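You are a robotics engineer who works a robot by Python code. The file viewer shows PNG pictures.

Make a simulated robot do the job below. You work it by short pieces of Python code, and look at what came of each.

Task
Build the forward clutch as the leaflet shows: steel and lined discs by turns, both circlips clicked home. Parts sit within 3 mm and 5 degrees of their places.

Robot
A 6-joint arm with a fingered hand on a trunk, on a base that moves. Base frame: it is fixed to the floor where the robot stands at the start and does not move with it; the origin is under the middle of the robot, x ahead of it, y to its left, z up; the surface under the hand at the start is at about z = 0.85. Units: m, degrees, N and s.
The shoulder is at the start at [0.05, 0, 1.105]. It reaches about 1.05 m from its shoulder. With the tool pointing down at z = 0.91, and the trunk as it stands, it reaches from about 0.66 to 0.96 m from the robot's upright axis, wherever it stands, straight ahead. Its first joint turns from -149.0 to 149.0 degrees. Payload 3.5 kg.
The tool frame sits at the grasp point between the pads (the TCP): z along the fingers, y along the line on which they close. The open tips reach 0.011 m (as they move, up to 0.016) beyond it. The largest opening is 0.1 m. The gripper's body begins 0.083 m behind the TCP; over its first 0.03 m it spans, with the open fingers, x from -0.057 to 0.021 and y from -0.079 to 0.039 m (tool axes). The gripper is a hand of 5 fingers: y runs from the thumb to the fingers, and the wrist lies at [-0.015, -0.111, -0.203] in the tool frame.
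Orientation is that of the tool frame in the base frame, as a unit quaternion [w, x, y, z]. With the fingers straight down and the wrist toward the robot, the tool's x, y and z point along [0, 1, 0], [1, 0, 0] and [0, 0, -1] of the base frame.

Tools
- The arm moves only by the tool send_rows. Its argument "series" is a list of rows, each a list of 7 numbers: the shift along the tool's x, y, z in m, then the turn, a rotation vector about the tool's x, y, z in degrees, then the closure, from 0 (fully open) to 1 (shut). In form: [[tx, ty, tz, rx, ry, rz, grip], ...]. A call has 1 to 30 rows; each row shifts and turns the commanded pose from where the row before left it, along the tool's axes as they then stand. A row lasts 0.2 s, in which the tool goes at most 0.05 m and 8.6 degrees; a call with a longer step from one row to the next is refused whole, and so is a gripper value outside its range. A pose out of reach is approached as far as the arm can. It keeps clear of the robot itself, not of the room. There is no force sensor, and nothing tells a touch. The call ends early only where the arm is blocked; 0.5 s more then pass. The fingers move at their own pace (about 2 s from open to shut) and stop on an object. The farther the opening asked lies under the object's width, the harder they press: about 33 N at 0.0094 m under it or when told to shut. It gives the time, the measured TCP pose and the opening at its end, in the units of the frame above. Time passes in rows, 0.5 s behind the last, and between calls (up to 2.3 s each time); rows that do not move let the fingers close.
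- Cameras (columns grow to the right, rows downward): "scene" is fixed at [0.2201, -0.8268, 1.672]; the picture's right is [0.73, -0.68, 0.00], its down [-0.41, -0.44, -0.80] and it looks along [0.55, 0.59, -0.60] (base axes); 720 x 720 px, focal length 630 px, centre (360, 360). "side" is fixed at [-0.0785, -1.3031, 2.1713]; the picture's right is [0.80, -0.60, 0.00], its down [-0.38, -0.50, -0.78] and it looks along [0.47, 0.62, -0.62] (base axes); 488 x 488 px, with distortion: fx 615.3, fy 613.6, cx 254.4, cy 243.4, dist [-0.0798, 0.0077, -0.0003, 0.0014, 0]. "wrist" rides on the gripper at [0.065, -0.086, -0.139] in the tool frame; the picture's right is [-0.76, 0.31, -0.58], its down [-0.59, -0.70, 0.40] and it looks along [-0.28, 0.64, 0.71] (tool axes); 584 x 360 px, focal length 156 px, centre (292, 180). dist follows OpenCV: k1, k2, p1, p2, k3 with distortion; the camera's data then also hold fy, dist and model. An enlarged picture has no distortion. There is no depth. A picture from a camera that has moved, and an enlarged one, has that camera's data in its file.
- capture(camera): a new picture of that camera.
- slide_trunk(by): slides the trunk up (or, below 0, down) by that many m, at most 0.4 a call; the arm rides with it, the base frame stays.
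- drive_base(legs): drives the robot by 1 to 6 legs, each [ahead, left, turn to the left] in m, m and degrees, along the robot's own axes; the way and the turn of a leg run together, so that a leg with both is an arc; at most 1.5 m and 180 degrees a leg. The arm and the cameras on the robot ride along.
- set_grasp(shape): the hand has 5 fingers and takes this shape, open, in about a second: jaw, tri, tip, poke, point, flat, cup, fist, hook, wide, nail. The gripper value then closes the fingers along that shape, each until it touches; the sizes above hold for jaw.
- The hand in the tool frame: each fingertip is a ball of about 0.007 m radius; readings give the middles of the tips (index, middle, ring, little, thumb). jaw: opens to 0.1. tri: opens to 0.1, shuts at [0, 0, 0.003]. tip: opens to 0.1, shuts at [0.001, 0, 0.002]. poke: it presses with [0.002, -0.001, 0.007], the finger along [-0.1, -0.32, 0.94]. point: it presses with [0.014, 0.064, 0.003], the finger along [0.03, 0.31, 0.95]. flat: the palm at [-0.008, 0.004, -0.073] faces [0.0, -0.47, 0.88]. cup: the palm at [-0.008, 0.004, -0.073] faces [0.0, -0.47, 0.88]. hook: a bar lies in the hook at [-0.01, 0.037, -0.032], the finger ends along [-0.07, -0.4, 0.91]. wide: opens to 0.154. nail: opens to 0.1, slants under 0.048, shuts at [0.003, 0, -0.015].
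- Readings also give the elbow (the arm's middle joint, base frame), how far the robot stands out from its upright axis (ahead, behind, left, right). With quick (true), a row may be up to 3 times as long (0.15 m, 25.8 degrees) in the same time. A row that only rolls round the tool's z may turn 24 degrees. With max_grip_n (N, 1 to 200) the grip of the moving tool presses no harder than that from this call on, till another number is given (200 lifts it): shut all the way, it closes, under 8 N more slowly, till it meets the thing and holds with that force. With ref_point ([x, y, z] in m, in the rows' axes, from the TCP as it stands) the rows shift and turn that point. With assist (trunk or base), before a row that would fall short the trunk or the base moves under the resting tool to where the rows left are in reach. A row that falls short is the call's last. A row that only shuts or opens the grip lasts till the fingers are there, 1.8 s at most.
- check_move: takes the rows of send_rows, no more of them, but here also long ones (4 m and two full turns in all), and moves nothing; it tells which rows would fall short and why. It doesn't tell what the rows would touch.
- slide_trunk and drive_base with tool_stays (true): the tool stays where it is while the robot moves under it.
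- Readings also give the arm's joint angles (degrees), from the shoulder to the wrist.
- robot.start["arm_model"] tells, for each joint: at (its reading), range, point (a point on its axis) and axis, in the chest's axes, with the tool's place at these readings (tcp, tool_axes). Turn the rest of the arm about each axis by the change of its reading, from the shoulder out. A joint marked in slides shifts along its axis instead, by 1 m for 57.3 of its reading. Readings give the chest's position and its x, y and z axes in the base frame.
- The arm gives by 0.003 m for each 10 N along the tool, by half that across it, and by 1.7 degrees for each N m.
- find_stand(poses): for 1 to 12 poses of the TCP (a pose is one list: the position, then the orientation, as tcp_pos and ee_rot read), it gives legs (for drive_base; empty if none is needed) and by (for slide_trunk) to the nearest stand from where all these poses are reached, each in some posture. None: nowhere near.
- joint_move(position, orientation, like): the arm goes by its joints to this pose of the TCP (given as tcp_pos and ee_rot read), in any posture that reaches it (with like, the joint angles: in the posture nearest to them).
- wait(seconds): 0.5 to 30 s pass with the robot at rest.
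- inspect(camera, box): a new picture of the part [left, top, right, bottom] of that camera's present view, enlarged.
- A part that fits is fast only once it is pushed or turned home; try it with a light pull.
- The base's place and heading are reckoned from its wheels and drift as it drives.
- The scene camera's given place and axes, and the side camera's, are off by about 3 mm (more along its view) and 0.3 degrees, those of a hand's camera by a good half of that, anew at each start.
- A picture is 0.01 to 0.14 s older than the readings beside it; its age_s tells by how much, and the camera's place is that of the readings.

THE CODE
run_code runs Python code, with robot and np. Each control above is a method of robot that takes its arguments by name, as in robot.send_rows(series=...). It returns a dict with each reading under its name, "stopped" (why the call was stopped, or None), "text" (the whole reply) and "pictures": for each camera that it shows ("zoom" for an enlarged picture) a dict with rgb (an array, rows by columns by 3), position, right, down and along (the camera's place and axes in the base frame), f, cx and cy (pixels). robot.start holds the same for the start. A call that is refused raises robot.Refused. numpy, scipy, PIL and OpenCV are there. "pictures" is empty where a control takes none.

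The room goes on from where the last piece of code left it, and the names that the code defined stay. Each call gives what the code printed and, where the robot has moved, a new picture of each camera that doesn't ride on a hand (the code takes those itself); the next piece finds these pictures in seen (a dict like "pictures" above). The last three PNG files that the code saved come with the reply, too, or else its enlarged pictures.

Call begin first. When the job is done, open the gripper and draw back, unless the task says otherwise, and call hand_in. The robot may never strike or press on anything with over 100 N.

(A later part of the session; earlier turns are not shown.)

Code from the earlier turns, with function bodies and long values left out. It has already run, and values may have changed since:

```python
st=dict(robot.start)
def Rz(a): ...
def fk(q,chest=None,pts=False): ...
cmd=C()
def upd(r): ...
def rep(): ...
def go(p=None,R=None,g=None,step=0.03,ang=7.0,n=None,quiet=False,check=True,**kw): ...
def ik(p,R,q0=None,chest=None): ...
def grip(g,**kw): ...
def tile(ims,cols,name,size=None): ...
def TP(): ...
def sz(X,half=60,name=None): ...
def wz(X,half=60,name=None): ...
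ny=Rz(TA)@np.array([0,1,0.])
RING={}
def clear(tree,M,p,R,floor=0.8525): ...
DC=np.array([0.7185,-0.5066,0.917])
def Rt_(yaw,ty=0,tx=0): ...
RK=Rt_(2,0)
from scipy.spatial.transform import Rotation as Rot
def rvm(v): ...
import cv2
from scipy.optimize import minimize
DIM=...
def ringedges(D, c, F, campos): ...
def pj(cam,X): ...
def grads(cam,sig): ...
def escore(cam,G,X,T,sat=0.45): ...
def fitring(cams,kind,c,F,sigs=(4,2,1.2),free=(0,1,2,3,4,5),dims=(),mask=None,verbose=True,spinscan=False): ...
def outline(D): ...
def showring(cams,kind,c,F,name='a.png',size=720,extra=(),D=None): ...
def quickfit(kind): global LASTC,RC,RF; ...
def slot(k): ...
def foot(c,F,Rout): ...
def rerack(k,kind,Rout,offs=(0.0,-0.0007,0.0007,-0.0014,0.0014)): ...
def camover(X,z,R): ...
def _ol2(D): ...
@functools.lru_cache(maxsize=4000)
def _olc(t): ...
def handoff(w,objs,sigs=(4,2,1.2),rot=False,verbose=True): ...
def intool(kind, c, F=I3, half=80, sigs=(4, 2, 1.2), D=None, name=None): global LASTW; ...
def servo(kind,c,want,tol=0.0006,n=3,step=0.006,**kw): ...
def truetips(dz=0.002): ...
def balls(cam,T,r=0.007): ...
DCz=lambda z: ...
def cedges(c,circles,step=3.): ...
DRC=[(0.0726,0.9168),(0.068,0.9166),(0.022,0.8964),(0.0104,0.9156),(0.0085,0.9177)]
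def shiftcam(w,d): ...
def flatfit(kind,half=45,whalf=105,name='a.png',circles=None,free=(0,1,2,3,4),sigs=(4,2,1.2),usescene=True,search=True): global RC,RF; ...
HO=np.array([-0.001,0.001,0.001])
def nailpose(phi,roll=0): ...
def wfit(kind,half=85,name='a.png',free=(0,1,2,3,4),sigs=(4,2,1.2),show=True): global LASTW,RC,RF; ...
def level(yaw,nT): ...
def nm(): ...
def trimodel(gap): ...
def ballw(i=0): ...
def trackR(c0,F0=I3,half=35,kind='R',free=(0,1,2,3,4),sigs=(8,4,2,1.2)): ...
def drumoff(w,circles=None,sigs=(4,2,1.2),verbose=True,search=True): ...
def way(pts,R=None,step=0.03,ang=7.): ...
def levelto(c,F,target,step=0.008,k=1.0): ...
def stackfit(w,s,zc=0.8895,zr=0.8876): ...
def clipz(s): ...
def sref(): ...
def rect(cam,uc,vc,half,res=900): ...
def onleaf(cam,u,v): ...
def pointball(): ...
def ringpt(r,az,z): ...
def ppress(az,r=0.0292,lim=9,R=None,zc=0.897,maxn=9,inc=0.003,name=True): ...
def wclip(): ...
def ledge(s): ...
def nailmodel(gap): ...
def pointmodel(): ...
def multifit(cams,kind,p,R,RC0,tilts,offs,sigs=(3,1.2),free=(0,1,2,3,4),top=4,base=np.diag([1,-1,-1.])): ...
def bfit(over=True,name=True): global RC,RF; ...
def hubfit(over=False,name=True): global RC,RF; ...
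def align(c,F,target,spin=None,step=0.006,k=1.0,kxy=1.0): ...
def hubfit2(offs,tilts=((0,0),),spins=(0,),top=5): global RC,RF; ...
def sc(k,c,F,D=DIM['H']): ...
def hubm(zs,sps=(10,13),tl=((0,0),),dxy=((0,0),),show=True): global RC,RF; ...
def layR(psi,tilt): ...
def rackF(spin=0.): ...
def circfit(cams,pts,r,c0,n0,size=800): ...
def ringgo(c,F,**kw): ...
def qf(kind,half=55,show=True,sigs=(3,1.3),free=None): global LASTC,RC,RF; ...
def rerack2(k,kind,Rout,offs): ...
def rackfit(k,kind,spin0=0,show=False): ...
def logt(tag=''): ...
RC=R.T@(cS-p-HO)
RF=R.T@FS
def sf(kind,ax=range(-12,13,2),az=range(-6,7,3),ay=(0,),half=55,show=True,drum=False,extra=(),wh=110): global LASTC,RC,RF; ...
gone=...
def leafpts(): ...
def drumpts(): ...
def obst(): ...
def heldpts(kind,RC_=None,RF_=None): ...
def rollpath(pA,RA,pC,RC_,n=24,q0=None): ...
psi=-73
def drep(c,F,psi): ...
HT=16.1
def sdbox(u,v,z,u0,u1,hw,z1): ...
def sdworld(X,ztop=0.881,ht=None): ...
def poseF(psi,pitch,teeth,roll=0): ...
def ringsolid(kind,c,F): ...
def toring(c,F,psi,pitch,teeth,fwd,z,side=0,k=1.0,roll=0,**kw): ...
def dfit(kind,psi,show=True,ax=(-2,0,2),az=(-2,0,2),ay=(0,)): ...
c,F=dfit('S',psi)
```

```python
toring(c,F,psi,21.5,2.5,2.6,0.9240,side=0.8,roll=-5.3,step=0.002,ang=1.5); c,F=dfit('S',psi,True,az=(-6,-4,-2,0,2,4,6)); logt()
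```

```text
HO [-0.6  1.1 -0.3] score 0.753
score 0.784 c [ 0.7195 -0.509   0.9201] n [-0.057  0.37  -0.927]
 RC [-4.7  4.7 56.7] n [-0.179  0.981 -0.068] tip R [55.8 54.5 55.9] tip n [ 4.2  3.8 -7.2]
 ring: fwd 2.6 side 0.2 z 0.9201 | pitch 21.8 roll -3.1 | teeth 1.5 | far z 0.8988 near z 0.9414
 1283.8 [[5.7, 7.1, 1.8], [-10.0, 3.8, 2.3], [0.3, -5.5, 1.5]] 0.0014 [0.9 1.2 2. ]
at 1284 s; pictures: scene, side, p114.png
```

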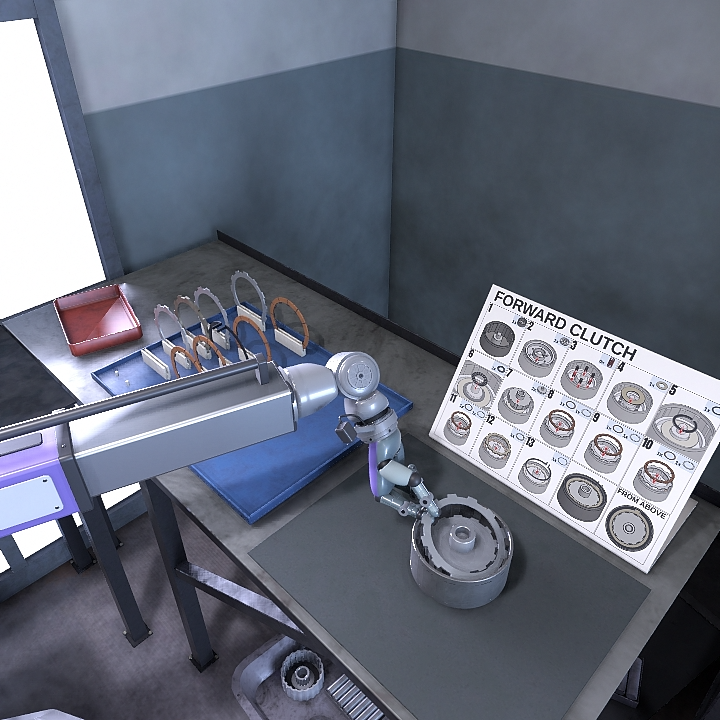

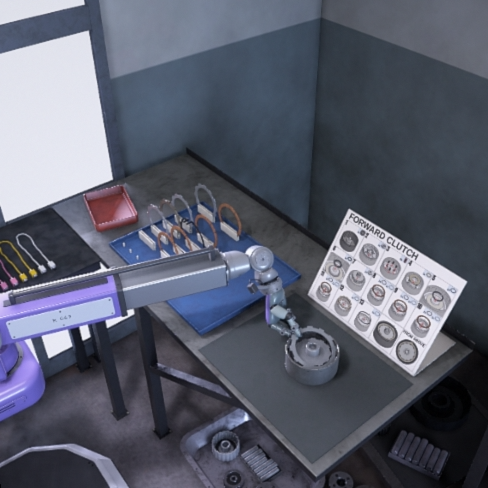

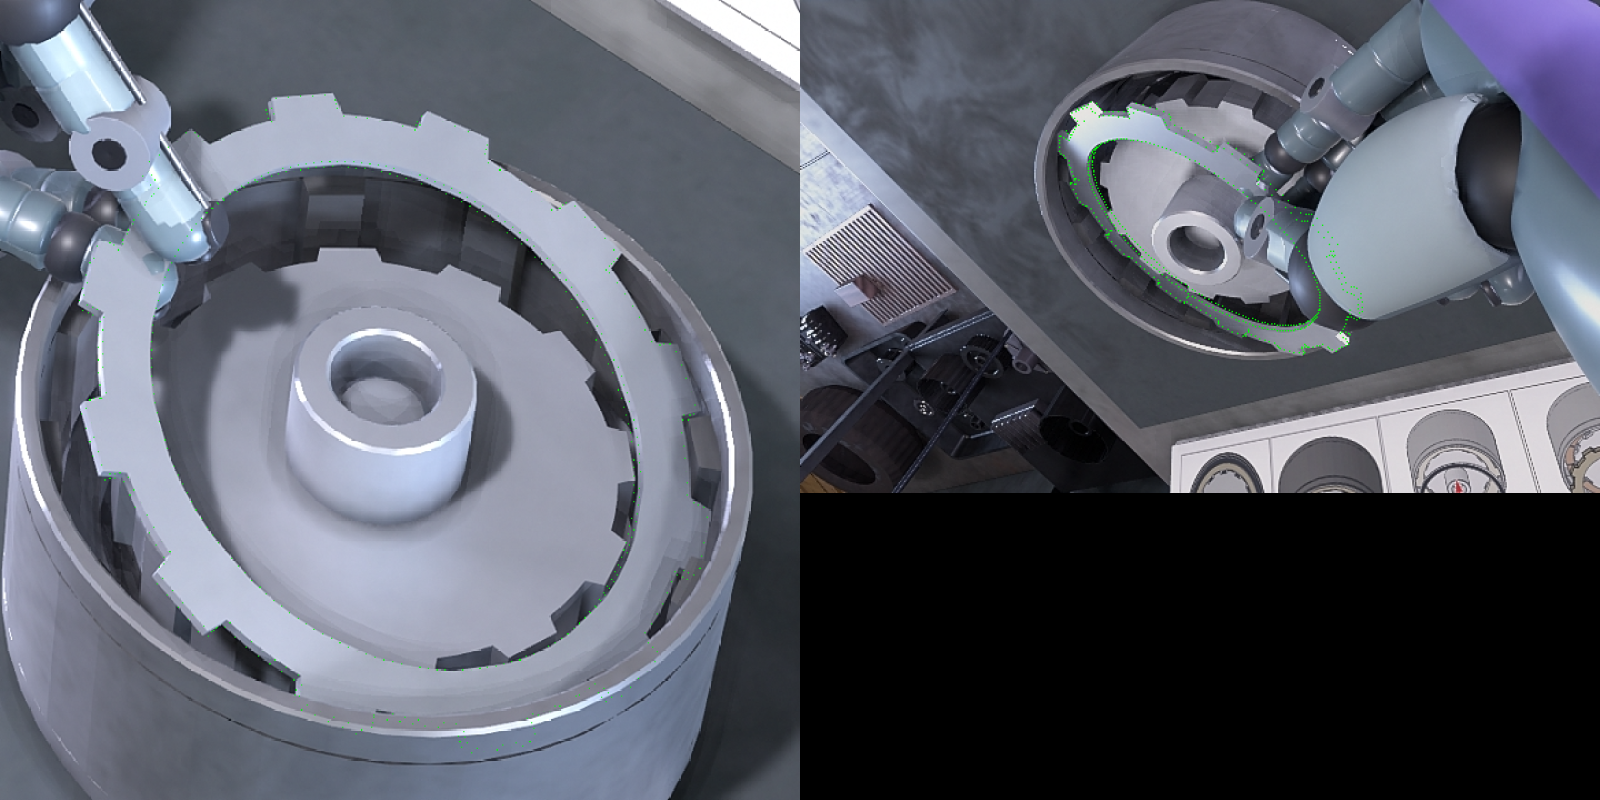

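```python
Ft,d,s_=poseF(psi,0,0)
go(cmd.p+[0,0,0.0025],g=0.93,n=1,quiet=True); grip(0.93); logt()
def wfit2(kind,c,F,psi,pitches=(0,),dzs=(0,),show=True,pivot=None,top=4,spins=(0,),rolls=(0,)):
    # world-frame refit of a ring lying loose in the drum
    global LASTC
    p,R=TP(); w=drumoff(wz(DCz(0.91),110),DRC[:2],verbose=False); cams=[sz(DCz(0.91),55),w]; LASTC=cams
    G=[grads(k,3) for k in cams]; G1=[grads(k,1.3) for k in cams]; D=DIM[kind]; _,d,s_=poseF(psi,0,0); cand=[]
    def S(c_,F_,G_): return np.mean([escore(k,g,*visedges(D,c_,F_,np.array(k['position']))) for k,g in zip(cams,G_)])
    for pt in pitches:
        for dz in dzs:
            for sp in spins:
                for ro in rolls:
                    F_=rvm(s_*pt-d*ro)@F@rvm([0,0,sp]); c_=c+[0,0,dz]; cand.append((S(c_,F_,G),c_,F_))
    cand.sort(key=lambda o:-o[0]); out=[]
    for _,c_,F_ in cand[:top]:
        c_,F_,_=fitring(cams,kind,c_,F_,sigs=(3,1.3),verbose=False,mask=lambda X:X[:,2]>0.897-1e3); out.append((S(c_,F_,G1),c_,F_))
    sc_,c,F=max(out,key=lambda o:o[0]); print('score %.2f'%sc_,end=''); drep(c,F,psi)
    if show: showring(cams,kind,c,F,name=nm(),size=800)
    return c,F
visedges=ringedges
c,F=wfit2('S',c,F,psi,pitches=(-2,0,2,4,6),dzs=np.arange(-0.012,0.003,0.002),rolls=(0,3),show=False)
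go(cmd.p-d*0.006,step=0.003,quiet=True); logt()
c,F=wfit2('S',c,F,psi,pitches=(-4,-2,0,2,4),dzs=np.arange(-0.008,0.003,0.002),rolls=(-3,0,3))
```

```text
1285.4 [[9.0, 12.7, 4.3], [-9.0, 9.0, 2.9], [0.5, -10.0, 3.0]] 0.0077 [0.7 0.5 0.9]
score 0.72 ring: fwd 4.0 side -0.3 z 0.9171 | pitch 25.4 roll -3.4 | teeth 1.7 | far z 0.8925 near z 0.9418
 1286.2 [[9.4, 11.7, 2.7], [-9.3, 12.3, 3.8], [-0.2, -13.0, 3.0]] 0.0078 [ 0.2 -0.5  1.1]
score 0.74 ring: fwd 4.0 side -0.1 z 0.9162 | pitch 25.4 roll -2.9 | teeth 1.5 | far z 0.8915 near z 0.9408
at 1286 s; pictures: scene, side, p115.png
```

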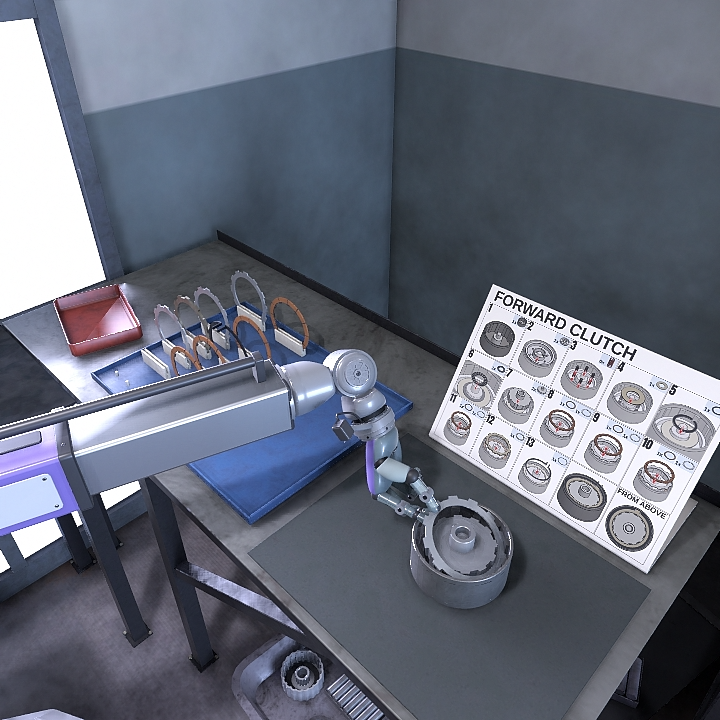

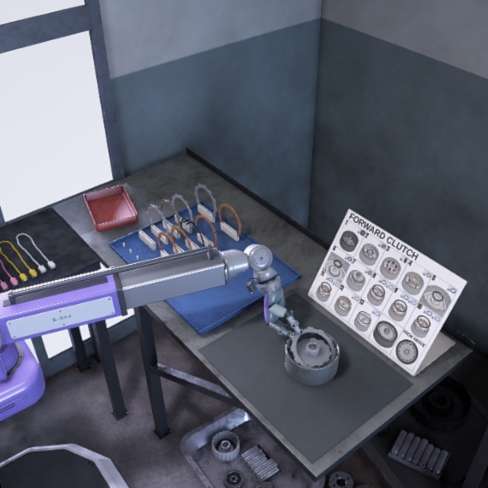

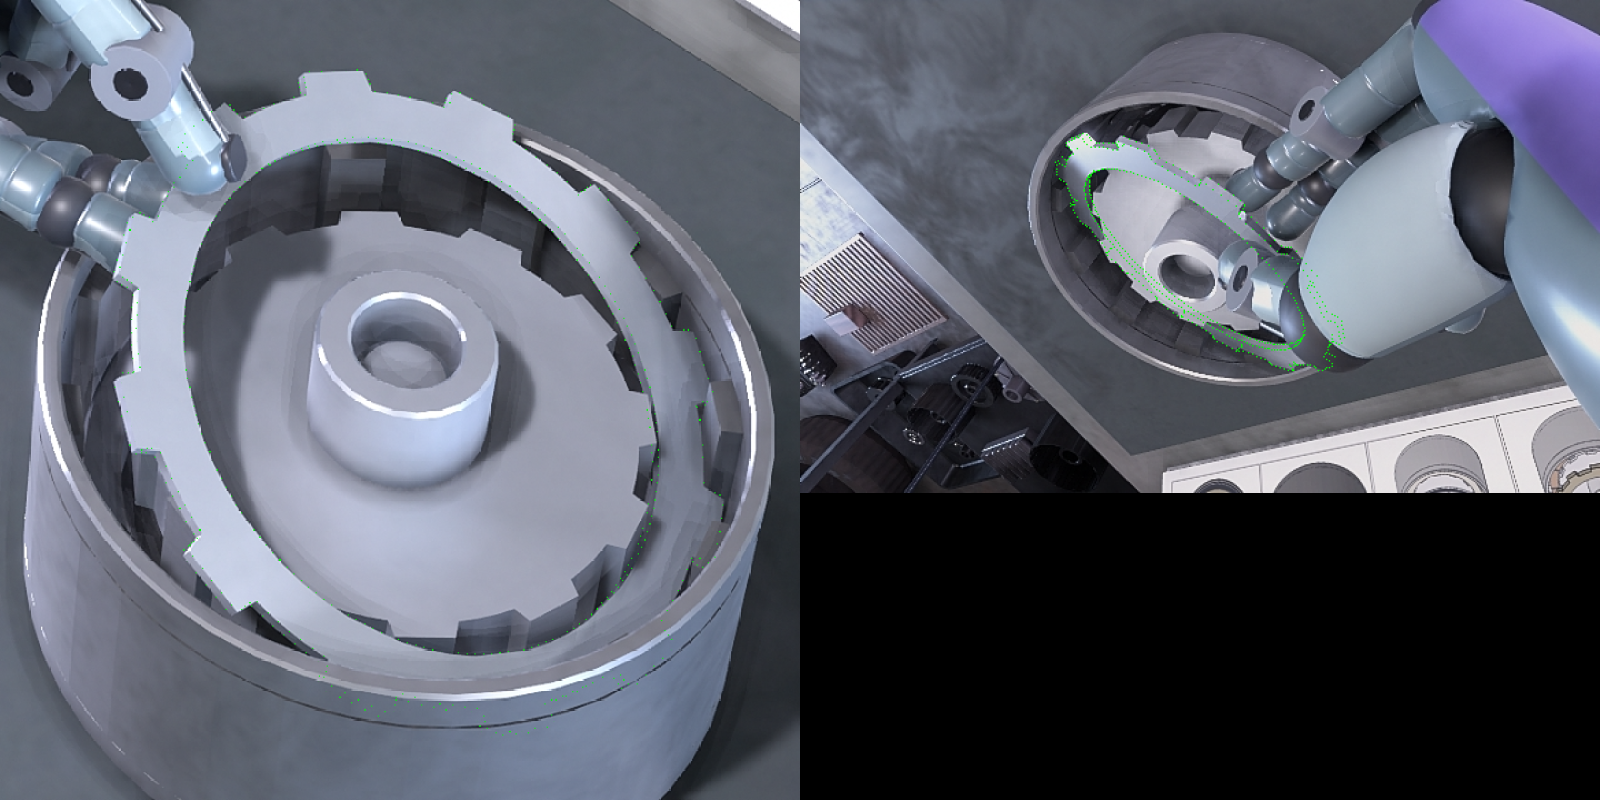

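```python
go(cmd.p-d*0.006+[0,0,-0.001],step=0.003,quiet=True); go(cmd.p-d*0.014,step=0.004,quiet=True); go(cmd.p-d*0.01+[0,0,0.015],step=0.008,quiet=True); logt()
c0=DCz(0.895); F0,_,_=poseF(psi,0,2)
c,F=wfit2('S',c0,F0,psi,pitches=(0,4,8,12,16,20),dzs=np.arange(-0.013,0.016,0.002),rolls=(-3,0,3))
```

```text
1289.5 [[9.5, 9.8, 2.9], [-9.2, 10.4, 3.9], [-0.2, -13.0, 3.0]] 0.0073 [ 1.2 -0.9  1.4]
score 0.55 ring: fwd -1.3 side 0.9 z 0.9040 | pitch 2.6 roll 2.3 | teeth 4.3 | far z 0.9014 near z 0.9067
at 1289 s; pictures: scene, side, p116.png
```

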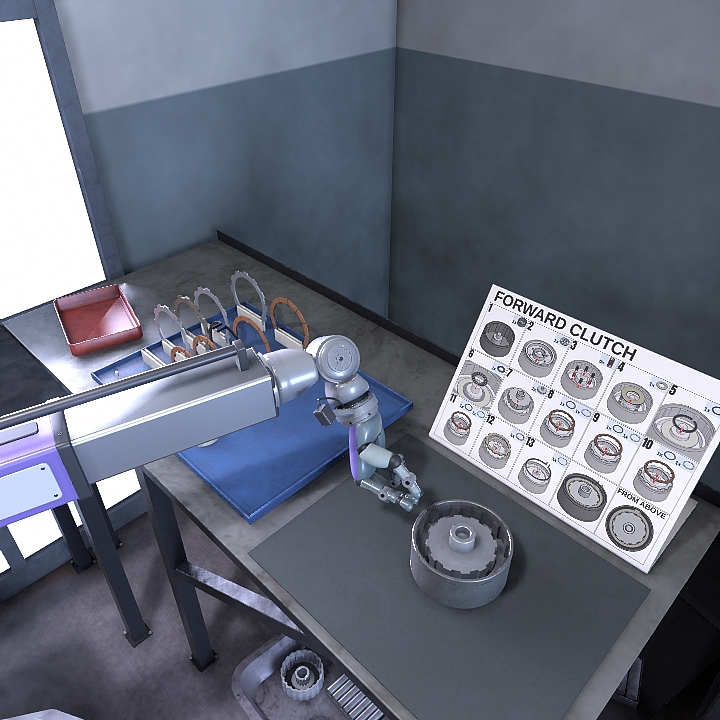

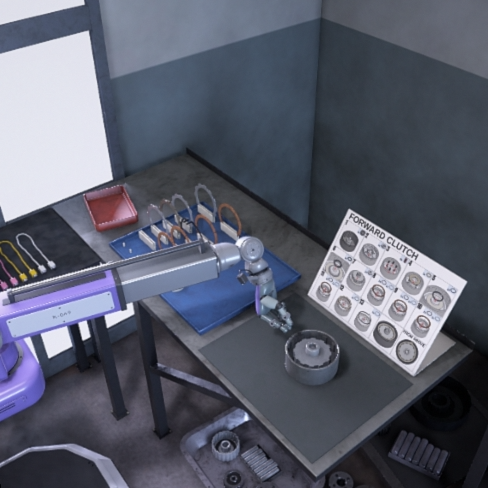

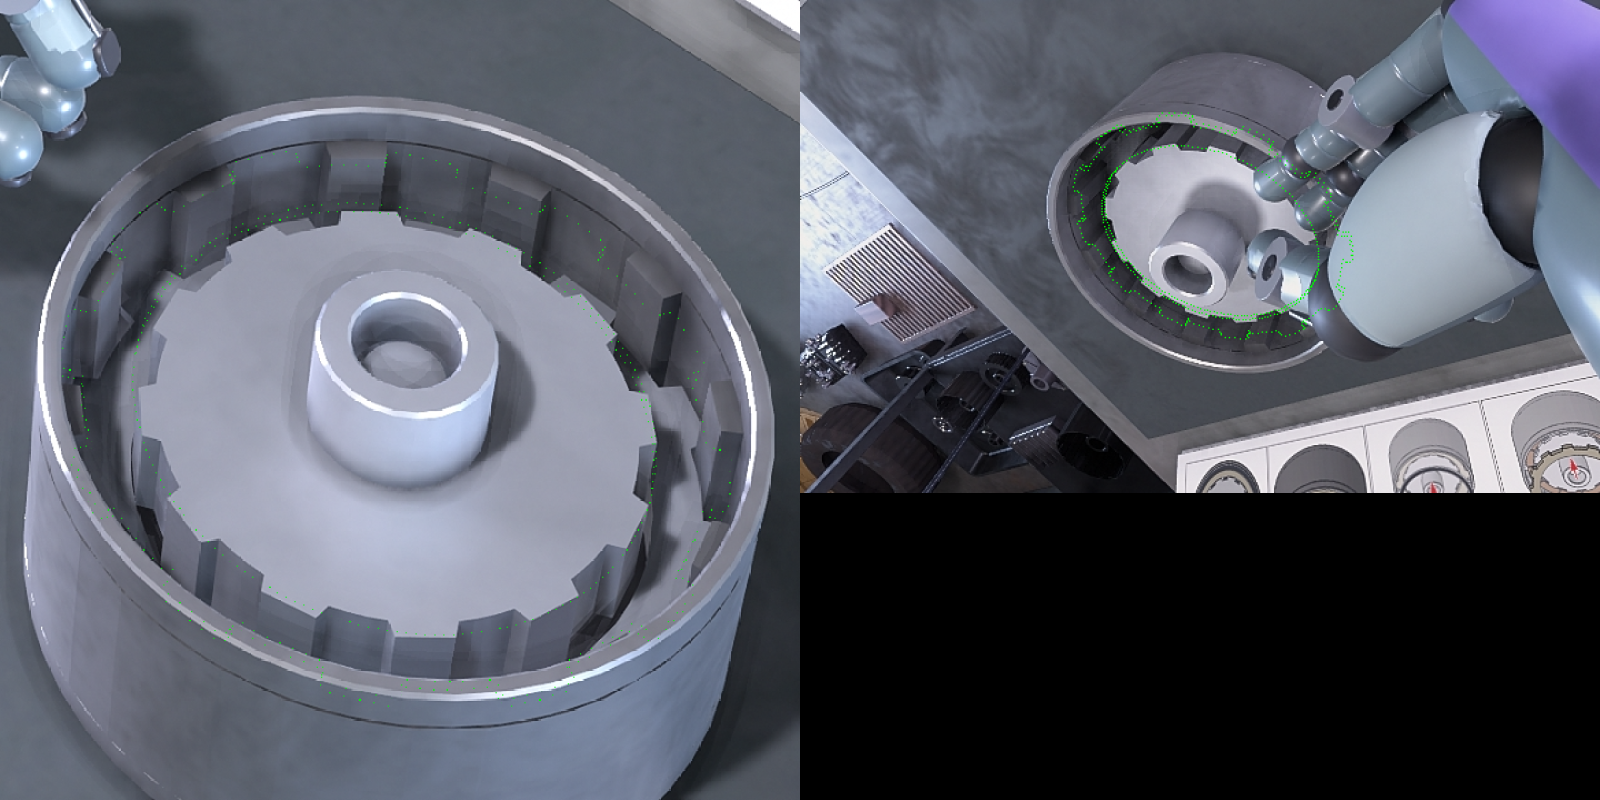

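```python
def unroll(pEnd,REnd,n=20,zvia=None):
    p0,R0=cmd.p.copy(),cmd.R.copy()
    qA=ik(p0,R0)[0]; qC=ik(pEnd,REnd,[25,95,0,10,0,-65,0])[0]; out=[]
    for s in np.linspace(0,1,n+1)[1:]:
        q=qA+(qC-qA)*s; out.append((p0+(pEnd-p0)*s,fk(q)[1]))
    out[-1]=(pEnd,REnd); return out
def pclear(path,M,T=None):
    T=T or obst(); return min(clear(T,M,p_,R_) for p_,R_ in path)*1000
CAMT=np.array([0.065,-0.086,-0.139])
def camoverR(yaw,tx,ty,zc):
    R=Rt_(yaw,ty,tx); return DCz(zc)-R@CAMT,R
for a in [(-20,0,0),(-20,-15,0),(-20,15,0),(-20,0,15),(-20,0,-15),(-20,15,15),(-20,15,-15),(-20,25,10)]:
    p_,R_=camoverR(*a,1.09); dn=R_.T@[0,0,-1.]; al=np.array([-0.28,0.64,0.71]); rt=np.array([-0.76,0.31,-0.58]); dw=np.array([-0.59,-0.70,0.40])
    q,m,_=ik(p_,R_,[25,95,0,10,0,-65,0])
    print(a,p_.round(3),'px',(292+156*(dn@rt)/(dn@al)).round(),(180+156*(dn@dw)/(dn@al)).round(),q.round(),m.min().round(1),'clear %.0f'%(clear(obst(),trimodel(10),p_,R_)*1000))
```

```text
(-20, 0, 0) [ 0.777 -0.597  0.951] px 165.0 268.0 [ 36.  93.   0.  20.  11. -58. -19.] -1.2 clear 32
(-20, -15, 0) [ 0.808 -0.608  0.978] px 100.0 350.0 [ 36.  93.   0.  19.  19. -44. -24.] -0.3 clear 69
(-20, 15, 0) [ 0.741 -0.584  0.933] px 204.0 218.0 [ 36.  94.   0.  21.   6. -72. -17.] -2.2 clear 5
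(-20, 0, 15) [ 0.79  -0.561  0.939] px 217.0 291.0 [ 37.  92.   0.  20.  25. -61. -19.] -1.4 clear 11
(-20, 0, -15) [ 0.766 -0.629  0.973] px 99.0 239.0 [ 35.  95.   0.  20.  -3. -55. -19.] -1.0 clear 65
(-20, 15, 15) [ 0.751 -0.547  0.922] px 245.0 239.0 [ 37.  92.   0.  21.  19. -74. -12.] -2.0 clear -4
(-20, 15, -15) [ 0.734 -0.617  0.954] px 158.0 189.0 [ 34.  95.   0.  21.  -6. -70. -20.] -2.2 clear 40
(-20, 25, 10) [ 0.719 -0.549  0.919] px 248.0 205.0 [ 36.  93.   0.  22.  11. -83. -12.] -2.6 clear -3
at 1289 s; pictures: none, as the robot has not moved
```

```python
def visible(X,cam):
    v=np.array(cam['position'])-X; ok=np.ones(len(X),bool)
    for z,r,inside in ((0.9045,0.0505,True),(0.917,0.068,False),(0.928,0.018,True)):
        t=(z-X[:,2])/v[:,2]; Y=X+v*t[:,None]; rr=np.hypot(Y[:,0]-DC[0],Y[:,1]-DC[1])
        ok&=(t<=0)|((rr>r) if inside else (rr<r))
    return ok
def stackfit(cams,kind,zs,teeth=(2,),name=True,spinfree=True,tilts=((0,0),),xy=((0,0),)):
    D=DIM[kind]; cand=[]
    def S(c_,F_,G_,V=None):
        s=0;n=0
        for i,(k,g) in enumerate(zip(cams,G_)):
            X,T=ringedges(D,c_,F_,np.array(k['position'])); n0=len(outline(D)[0]); X,T=X[:n0],T[:n0]; m=visible(X,k) if V is None else V[i]
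            s+=escore(k,g,X[m],T[m])*m.sum(); n+=m.sum()
        return s/n
    G=[grads(k,2.2) for k in cams]; G1=[grads(k,1.3) for k in cams]
    for z in zs:
        for t in teeth:
            for tl in tilts:
                for o in xy:
                    c_=DCz(z)+[o[0]*1e-3,o[1]*1e-3,0]; F_=rvm([-tl[1],tl[0],0])@Rz(t); cand.append((S(c_,F_,G),c_,F_))
    cand.sort(key=lambda o:-o[0]); out=[]
    for _,c_,F_ in cand[:3]:
        n0=len(outline(D)[0]); V=[visible(ringedges(D,c_,F_,np.array(k['position']))[0][:n0],k) for k in cams]
        un=lambda x:(c_+x[:3]*1e-3,F_@rvm(x[3:]))
        r=minimize(lambda x:-S(*un(x),G1,V),np.zeros(6),method='Nelder-Mead',options=dict(initial_simplex=np.vstack([np.zeros(6),np.eye(6)*0.5]),xatol=0.03,fatol=2e-4,maxfev=400))
        out.append((-r.fun,*un(r.x)))
    sc_,c,F=max(out,key=lambda o:o[0])
    print('score %.2f off %.1f %.1f z %.4f tilt %.1f %.1f teeth %.1f'%(sc_,(c[0]-DC[0])*1000,(c[1]-DC[1])*1000,c[2],np.degrees(F[0,2]),np.degrees(F[1,2]),np.degrees(np.arctan2(F[1,0],F[0,0]))%30))
    if name:
        ims=[]
        for k in cams:
            im=np.clip(255*(k['rgb']/255.)**0.7,0,255).astype(np.uint8); X,_=ringedges(D,c,F,np.array(k['position'])); X=X[:len(outline(D)[0])]
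            for u in pj(k,X[visible(X,k)][::2]).round().astype(int):
                if 0<=u[0]<im.shape[1] and 0<=u[1]<im.shape[0]: im[u[1],u[0]]=(0,255,0)
            ims.append(im)
        tile(ims,len(ims),nm(),size=900)
    return c,F
RI=Rt_(-20,10,-5); ur=np.array([0.875,-0.484,0]); pI=DCz(1.115)-ur*0.038-RI@CAMT
print(pI,ik(pI,RI,[25,95,0,10,0,-65,0])[0].round(1))
way([(cmd.p+[0,0,0.04],cmd.R)],step=0.02)
path=unroll(pI,RI); print(pclear(path,trimodel(12)))
way(path,step=0.03,ang=8); rep()
def topcams():
    w=drumoff(wz(DCz(0.9),95),DRC[:2]); return [sz(DCz(0.9),55),w]
cams=topcams(); c,F=stackfit(cams,'S',np.arange(0.880,0.892,0.001),teeth=(0,2,4))
```

```text
[ 0.7643 -0.5594  0.9749] [ 37.3  94.2   0.   18.   23.2 -57.2 -20.6]
38.53409495831034
t 1295.6 tcp [ 0.7638 -0.5577  0.9746] err mm [-0.5  1.7 -0.3] rot err [0.3  0.1  0.04] gap 0.0073 q [37.3, 94.2, 0.0, 18.0, 23.5, -57.4, -20.6] trunk [-0.6, 0.11] stop None
HO [0.5 1.4 0.7] score 0.625
score 0.65 off 0.9 -0.2 z 0.8823 tilt -0.2 -0.4 teeth 0.9
at 1296 s; pictures: scene, side, p117.png
```

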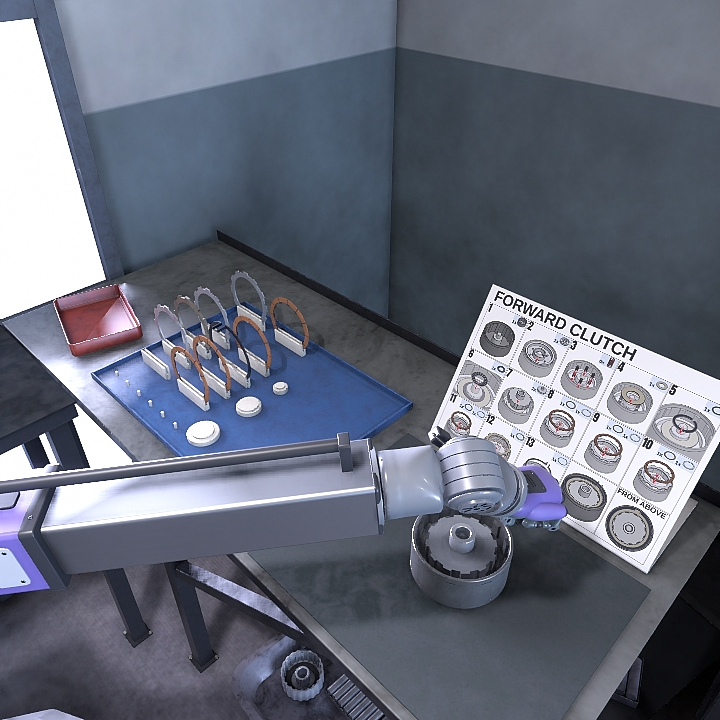

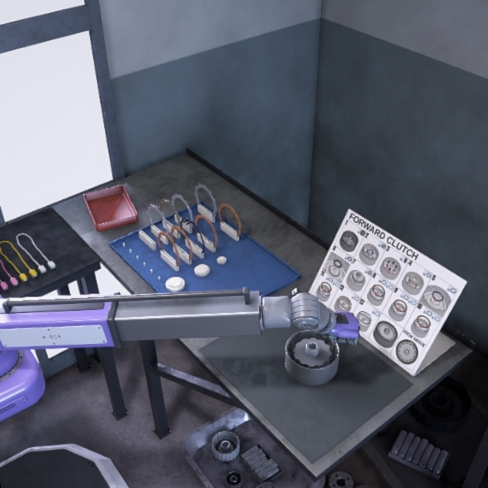

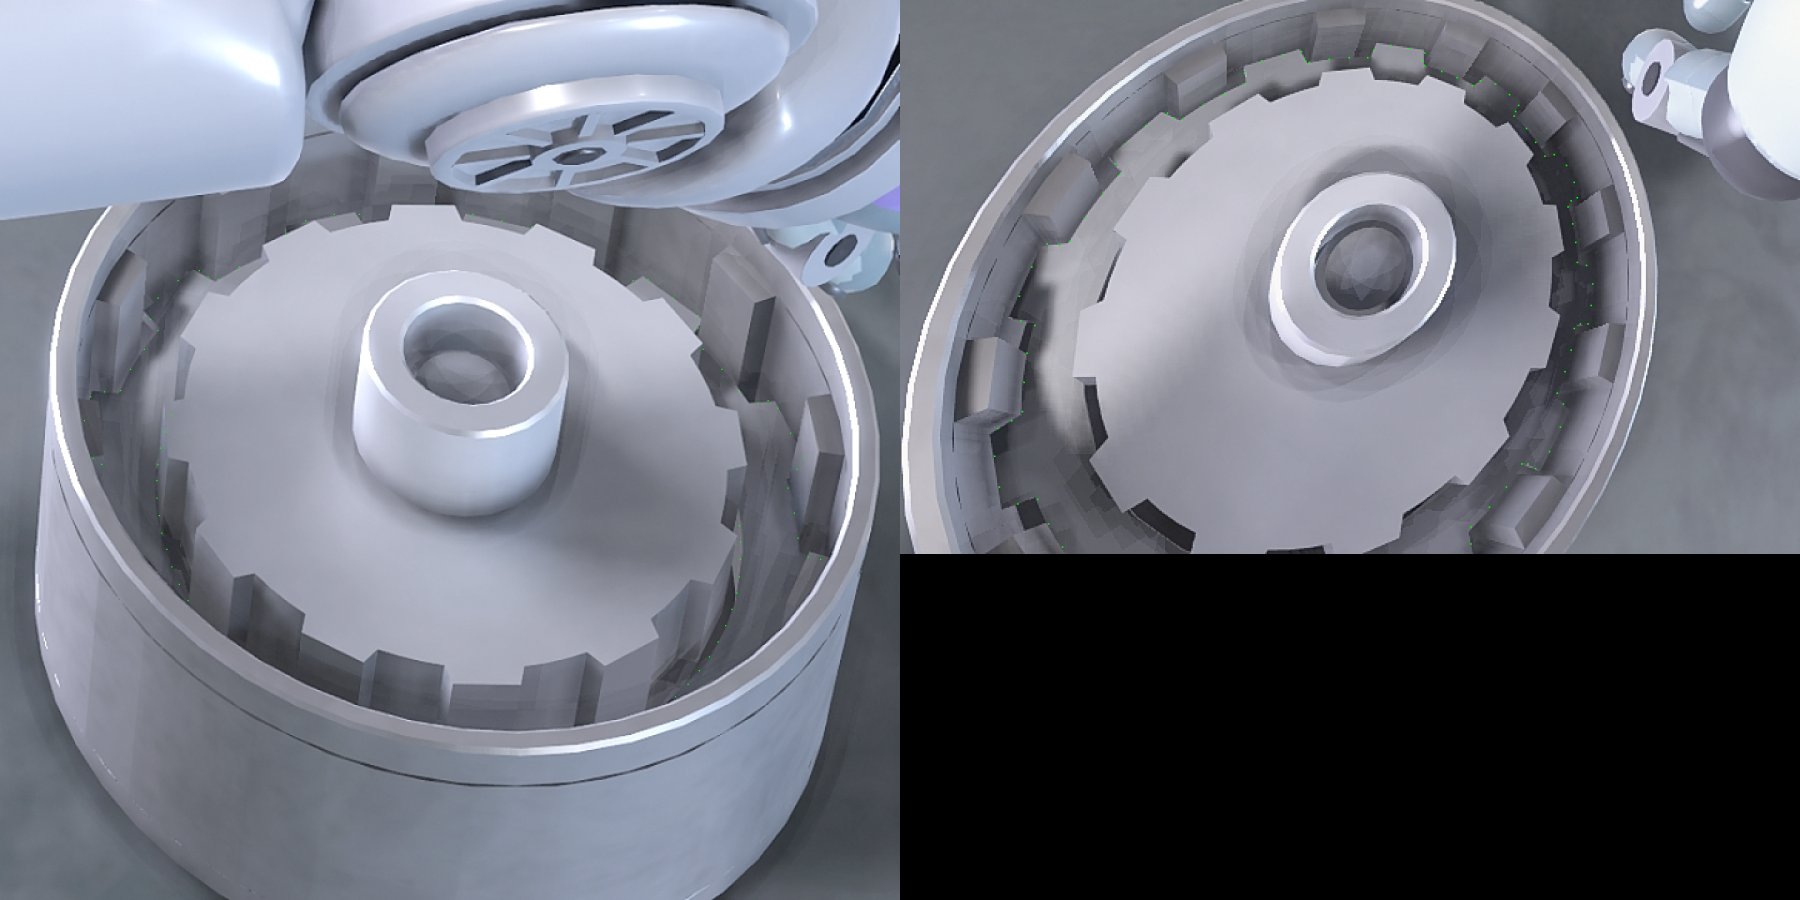

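```python
def lspin(cams,c,F,verbose=True):
    # phase of the 12 dark grooves (they stand at the inner teeth)
    a=np.arange(0,360,0.25); tot=np.zeros(120)
    for k in cams:
        s=np.sign(F[:,2]@(np.array(k['position'])-c)); im=k['rgb'].astype(np.float32); o=im[...,0]-im[...,2]; v=[]
        for r in (0.055,0.057,0.059):
            X=c+F[:,2]*s*0.00125+r*(np.cos(np.radians(a))[:,None]*F[:,0]+np.sin(np.radians(a))[:,None]*F[:,1]); u=pj(k,X)
            v.append(cv2.remap(o,u[:,0].astype(np.float32)[None],u[:,1].astype(np.float32)[None],cv2.INTER_LINEAR,borderValue=0)[0])
        v=np.mean(v,0); from scipy.ndimage import uniform_filter1d as uf
        side=np.minimum(np.roll(uf(v,6,mode='wrap'),12),np.roll(uf(v,6,mode='wrap'),-12)); dip=np.where(side>20,np.clip(1-uf(v,5,mode='wrap')/np.maximum(side,1),0,1),0)
        tot+=dip.reshape(12,120).sum(0)
    i=int(np.argmax(tot)); idx=np.arange(i-6,i+7); w=tot[idx%120]; ph=((idx*w).sum()/w.sum()*0.25+15)%30-15
    if verbose: print(' groove phase %.1f strength %.1f'%(ph,tot[i]))
    return F@rvm([0,0,ph])
def torack(k,g=0.78,R=None):
    R=RK if R is None else R
    grip(g,max_grip_n=200)
    way([(np.r_[cmd.p[:2],1.06],cmd.R),(np.r_[RING[k][:2],1.06],R),(RING[k]+[0.002,-0.002,0.094],R)],step=0.04)
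    HO[:]=[-0.0028,0.0022,0.001]
RING['L1']=np.array([0.631,0.100,0.9145])
torack('L1'); rep()
c,F,v=rackfit('L1','L'); p,R=TP()
cams=[sz(c,55),shiftcam(wz(c-HO,100),HO)]
F=lspin(cams,c,F); print('spin',np.degrees(F[:,0]@ny))
showring(cams,'L',c,F,name=nm(),size=800)
```

```text
t 1301.9 tcp [0.633  0.0981 1.0096] err mm [0.  0.1 1.1] rot err [-0.08 -0.08  0.27] gap 0.0199 q [-16.9, 101.2, 0.0, 4.4, -9.6, -65.2, 15.7] trunk [-0.6, 0.11] stop None
hand off [ 1.6  1.  -1.2] score 0.785
ring c [0.6308 0.1012 0.914 ] n [0.999 0.042 0.005] score 0.725 {}
in tool [ 0.1 -1.  94.8] HO [-1.2  3.2 -0.2] tilt 0.3 twist 0.4 spin -0.0
 groove phase 3.0 strength 6.2
spin -3.0328378061378425
at 1302 s; pictures: scene, side, p118.png
```

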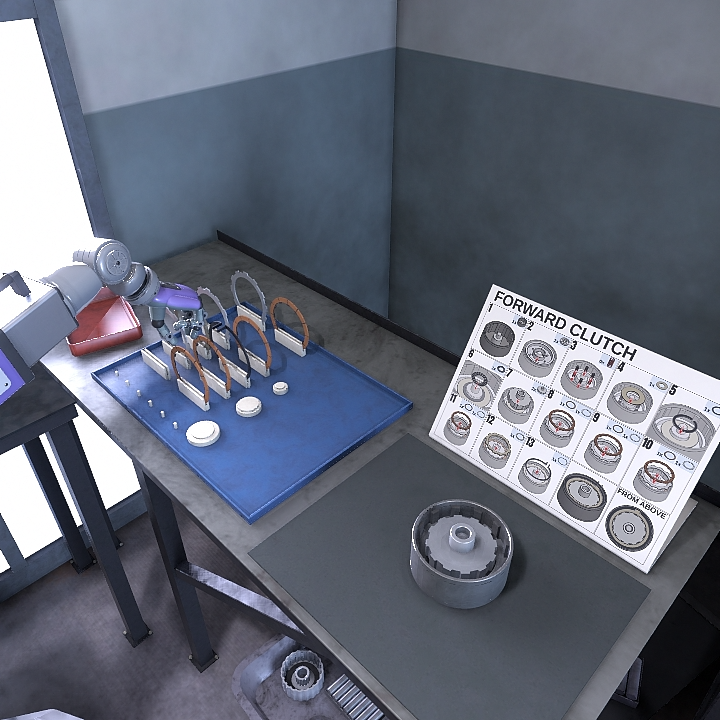

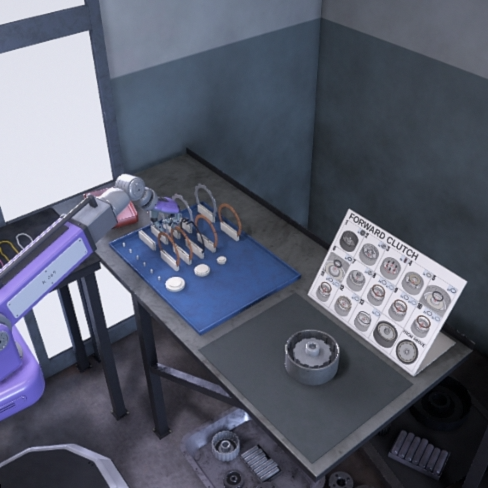

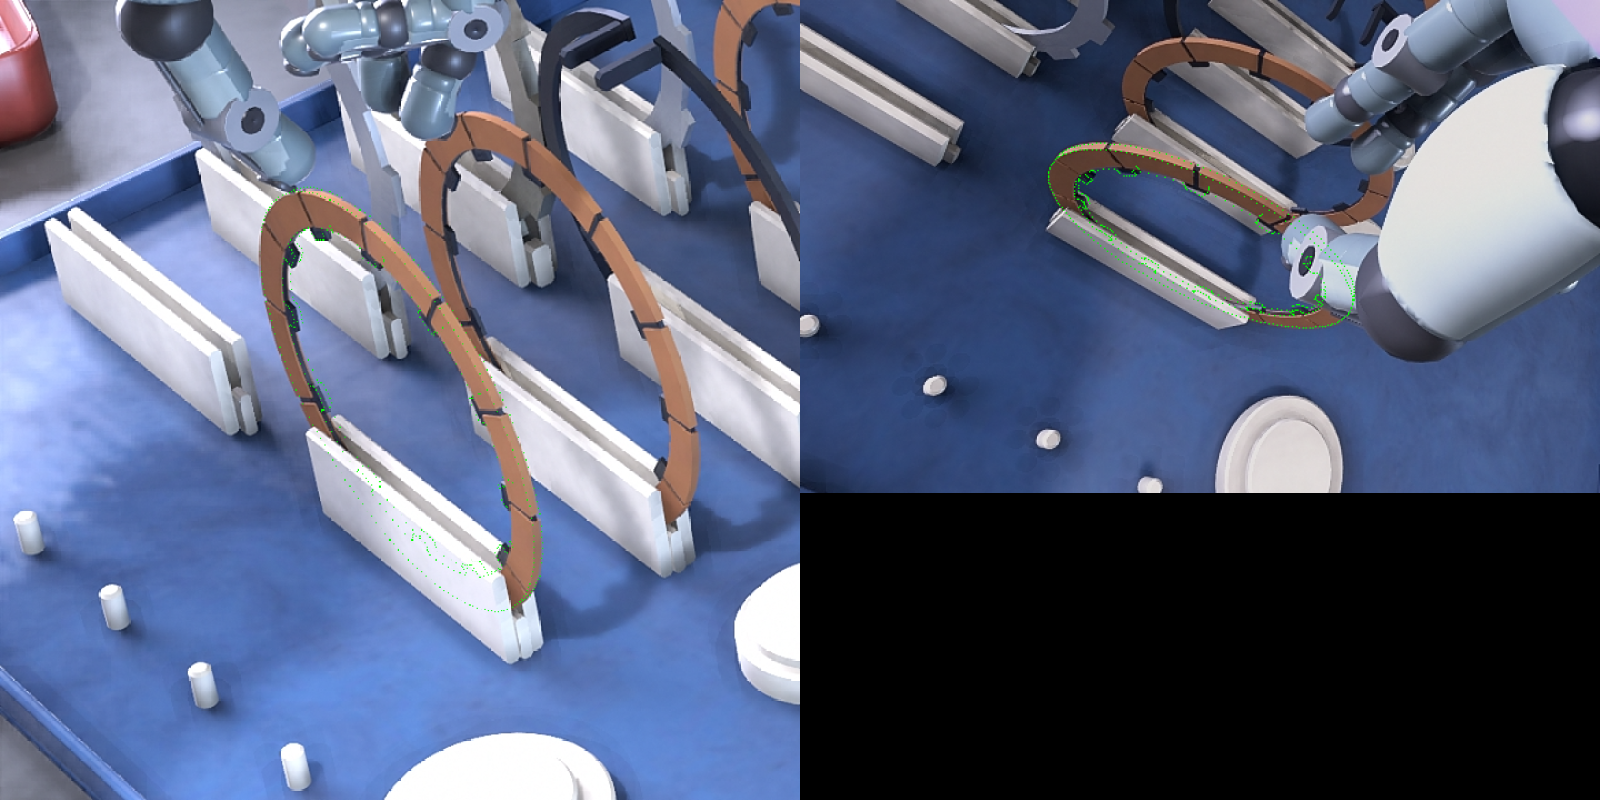

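```python
def pick(k,kind,c,F,v,h=0.0572,y=0.001):
    global RC,RF,gone
    want=np.array([0,y,h]); e=v-want
    go(cmd.p+cmd.R@np.array([e[0],e[1],0]),step=0.004,quiet=True); go(cmd.p+cmd.R@np.array([0,0,e[2]]),step=0.008,quiet=True)
    for i in range(4):
        v=intool(kind,c,F=F,half=100); e=v-want
        if abs(e[0])<0.0015 and abs(e[1])<0.001 and abs(e[2])<0.0009: break
        go(cmd.p+cmd.R@e*0.7,quiet=True)
    else: raise RuntimeError('servo')
    grip(0.88); grip(0.95); grip(1.0,max_grip_n=200); upd(robot.wait(seconds=1)); logt()
    t=np.array(st['fingertips'])
    if (t[0,1]+t[1,1])/2-t[4,1]>0.0125+DIM[kind]['t']: raise RuntimeError('not shut')
    p,R=TP(); RC=v.copy(); RF=R.T@F
    for i in range(2): go(cmd.p+[0,0,0.006],step=0.003,quiet=True); logt()
    go(cmd.p+[0,0,0.024],step=0.004,quiet=True); logt()
    gone=tuple(list(gone)+[k])
    return sf(kind)
c,F=pick('L1','L',c,F,v)
F=lspin(LASTC,c,F); RF=TP()[1].T@F; print(RF.round(3))
```

```text
in tool [-0.3  0.2 55.6] HO [ 0.   3.1 -2. ]
in tool [-0.6  3.  60.2] HO [-2.   3.9  1.7]
in tool [ 0.2  0.4 55.9] HO [-1.2  3.6 -0.8]
in tool [ 0.2  3.7 60.6] HO [-3.2  2.9  2.6]
Traceback (most recent call last):
  File "code331", line 18, in <module>
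    c,F=pick('L1','L',c,F,v)
        ~~~~^^^^^^^^^^^^^^^^
  File "code331", line 9, in pick
    else: raise RuntimeError('servo')
          ^^^^^^^^^^^^^^^^^^^^^^^^^^^
RuntimeError: servo
at 1306 s; pictures: scene, side, 2865_zoom.png, 2867_zoom.png, 2869_zoom.png
```

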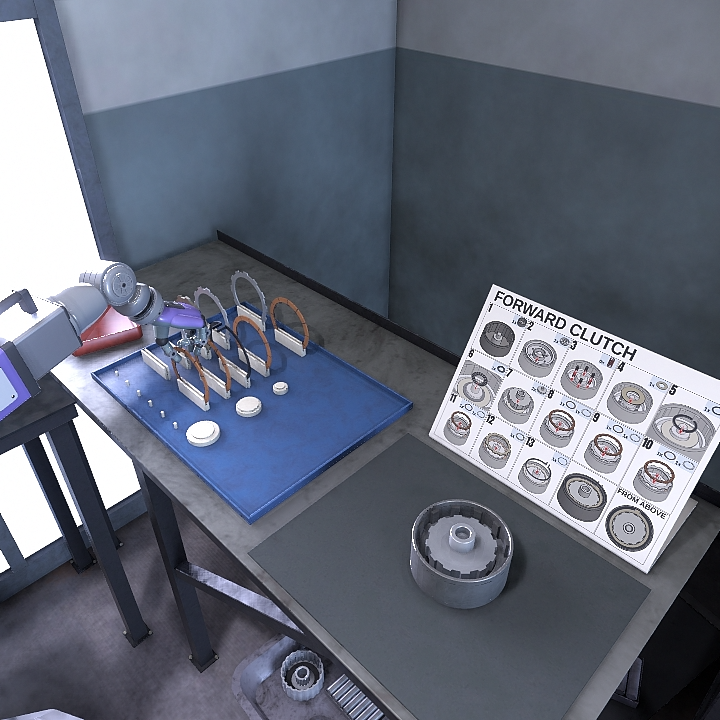

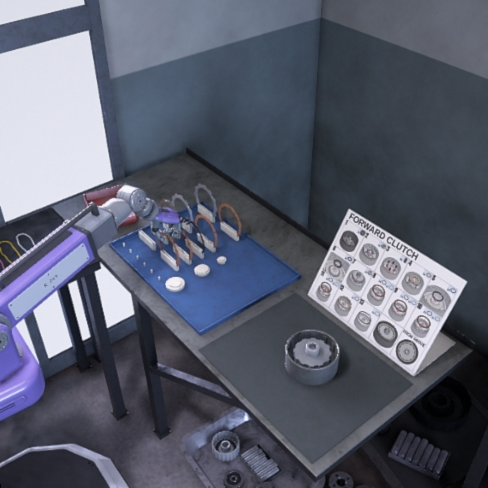

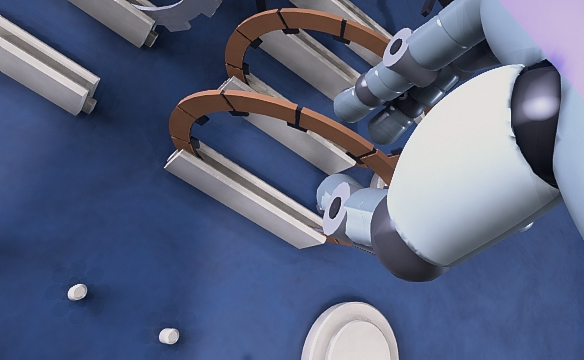

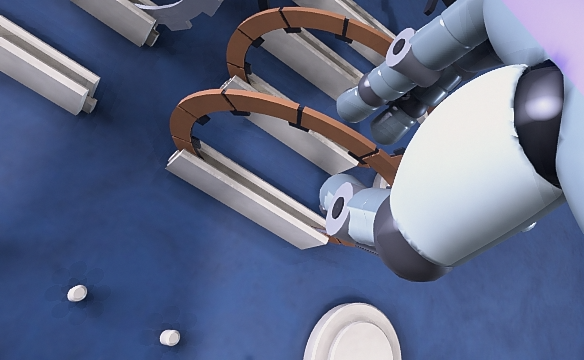

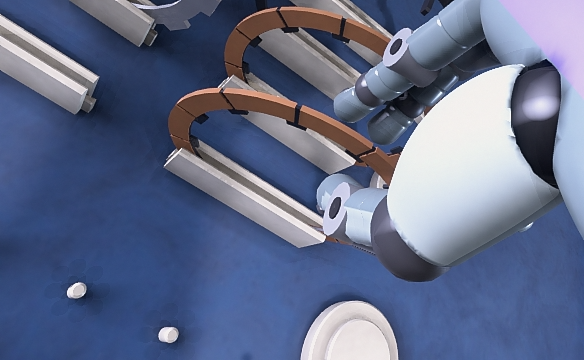

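```python
def pick(k,kind,c,F,h=0.0572,y=0.001,HOs=None,lift=True):
    global RC,RF,gone
    want=np.array([0,y,h]); p,R=TP(); offs=[p+(HO if HOs is None else HOs)-cmd.p]*(1 if HOs is None else 4)
    tgt=lambda: c-cmd.R@want-np.mean(offs,0)
    if cmd.p[2]-tgt()[2]>0.02:
        go(tgt()-cmd.R[:,2]*0.028,step=0.004,quiet=True); intool(kind,c,F=F,half=100); offs.append(TP()[0]+HO-cmd.p)
        go(tgt()-cmd.R[:,2]*0.014,step=0.008,quiet=True); intool(kind,c,F=F,half=100); offs.append(TP()[0]+HO-cmd.p)
    go(tgt(),step=0.008,quiet=True); intool(kind,c,F=F,half=100); offs.append(TP()[0]+HO-cmd.p)
    print('offs',(np.array(offs)*1000).round(1).tolist())
    go(tgt(),quiet=True); HO[:]=cmd.p+np.mean(offs,0)-TP()[0]
    grip(0.88); grip(0.95); grip(1.0,max_grip_n=200); upd(robot.wait(seconds=1)); logt()
    t=np.array(st['fingertips'])
    if (t[0,1]+t[1,1])/2-t[4,1]>0.0125+DIM[kind]['t']: raise RuntimeError('not shut')
    p,R=TP(); RC=want.copy(); RF=R.T@F
    if not lift: return sf(kind)
    for i in range(2): go(cmd.p+[0,0,0.006],step=0.003,quiet=True); logt()
    go(cmd.p+[0,0,0.024],step=0.004,quiet=True); logt()
    gone=tuple(list(gone)+[k])
    return sf(kind)
c,F=pick('L1','L',c,F,HOs=np.array([-1.5,3.3,0.2])*1e-3)
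F=lspin(LASTC,c,F); RF=TP()[1].T@F; print(RF.round(3))
```

```text
in tool [ 0.7  1.4 57.8] HO [-2.4  2.4  0.7]
offs [[-2.1, 3.4, 1.3], [-2.1, 3.4, 1.3], [-2.1, 3.4, 1.3], [-2.1, 3.4, 1.3], [-2.6, 2.7, 1.9]]
 1311.8 [[9.1, 4.7, 1.8], [-8.3, 3.9, 4.2], [-0.2, -6.3, 2.1]] 0.0 [-0.4  0.7  2.5]
 1312.5 [[9.1, 4.7, 1.8], [-9.1, 3.3, 3.6], [-0.2, -6.3, 2.1]] 0.0 [-1.1 -0.3  2.6]
 1313.3 [[9.1, 4.7, 1.8], [-9.1, 3.3, 3.6], [-0.2, -6.3, 2.1]] 0.0 [-1.9  0.2  2.6]
 1314.9 [[7.3, 0.6, 0.2], [-10.6, -7.9, -2.3], [0.5, 6.5, -3.1]] 0.0 [-2.2 -0.1  0.7]
score 0.588 c [0.6434 0.1023 0.9484] n [ 0.972 -0.051  0.229]
 RC [ 0.9 14.6 57.9] n [-0.087  0.97  -0.229] tip R [59.7 64.9 61.2] tip n [-0.9 -7.   6.1]
 groove phase -14.5 strength 0.1
[[ 0.199 -0.976 -0.087]
 [-0.208 -0.129  0.97 ]
 [-0.958 -0.175 -0.229]]
at 1315 s; pictures: scene, side, p119.png
```

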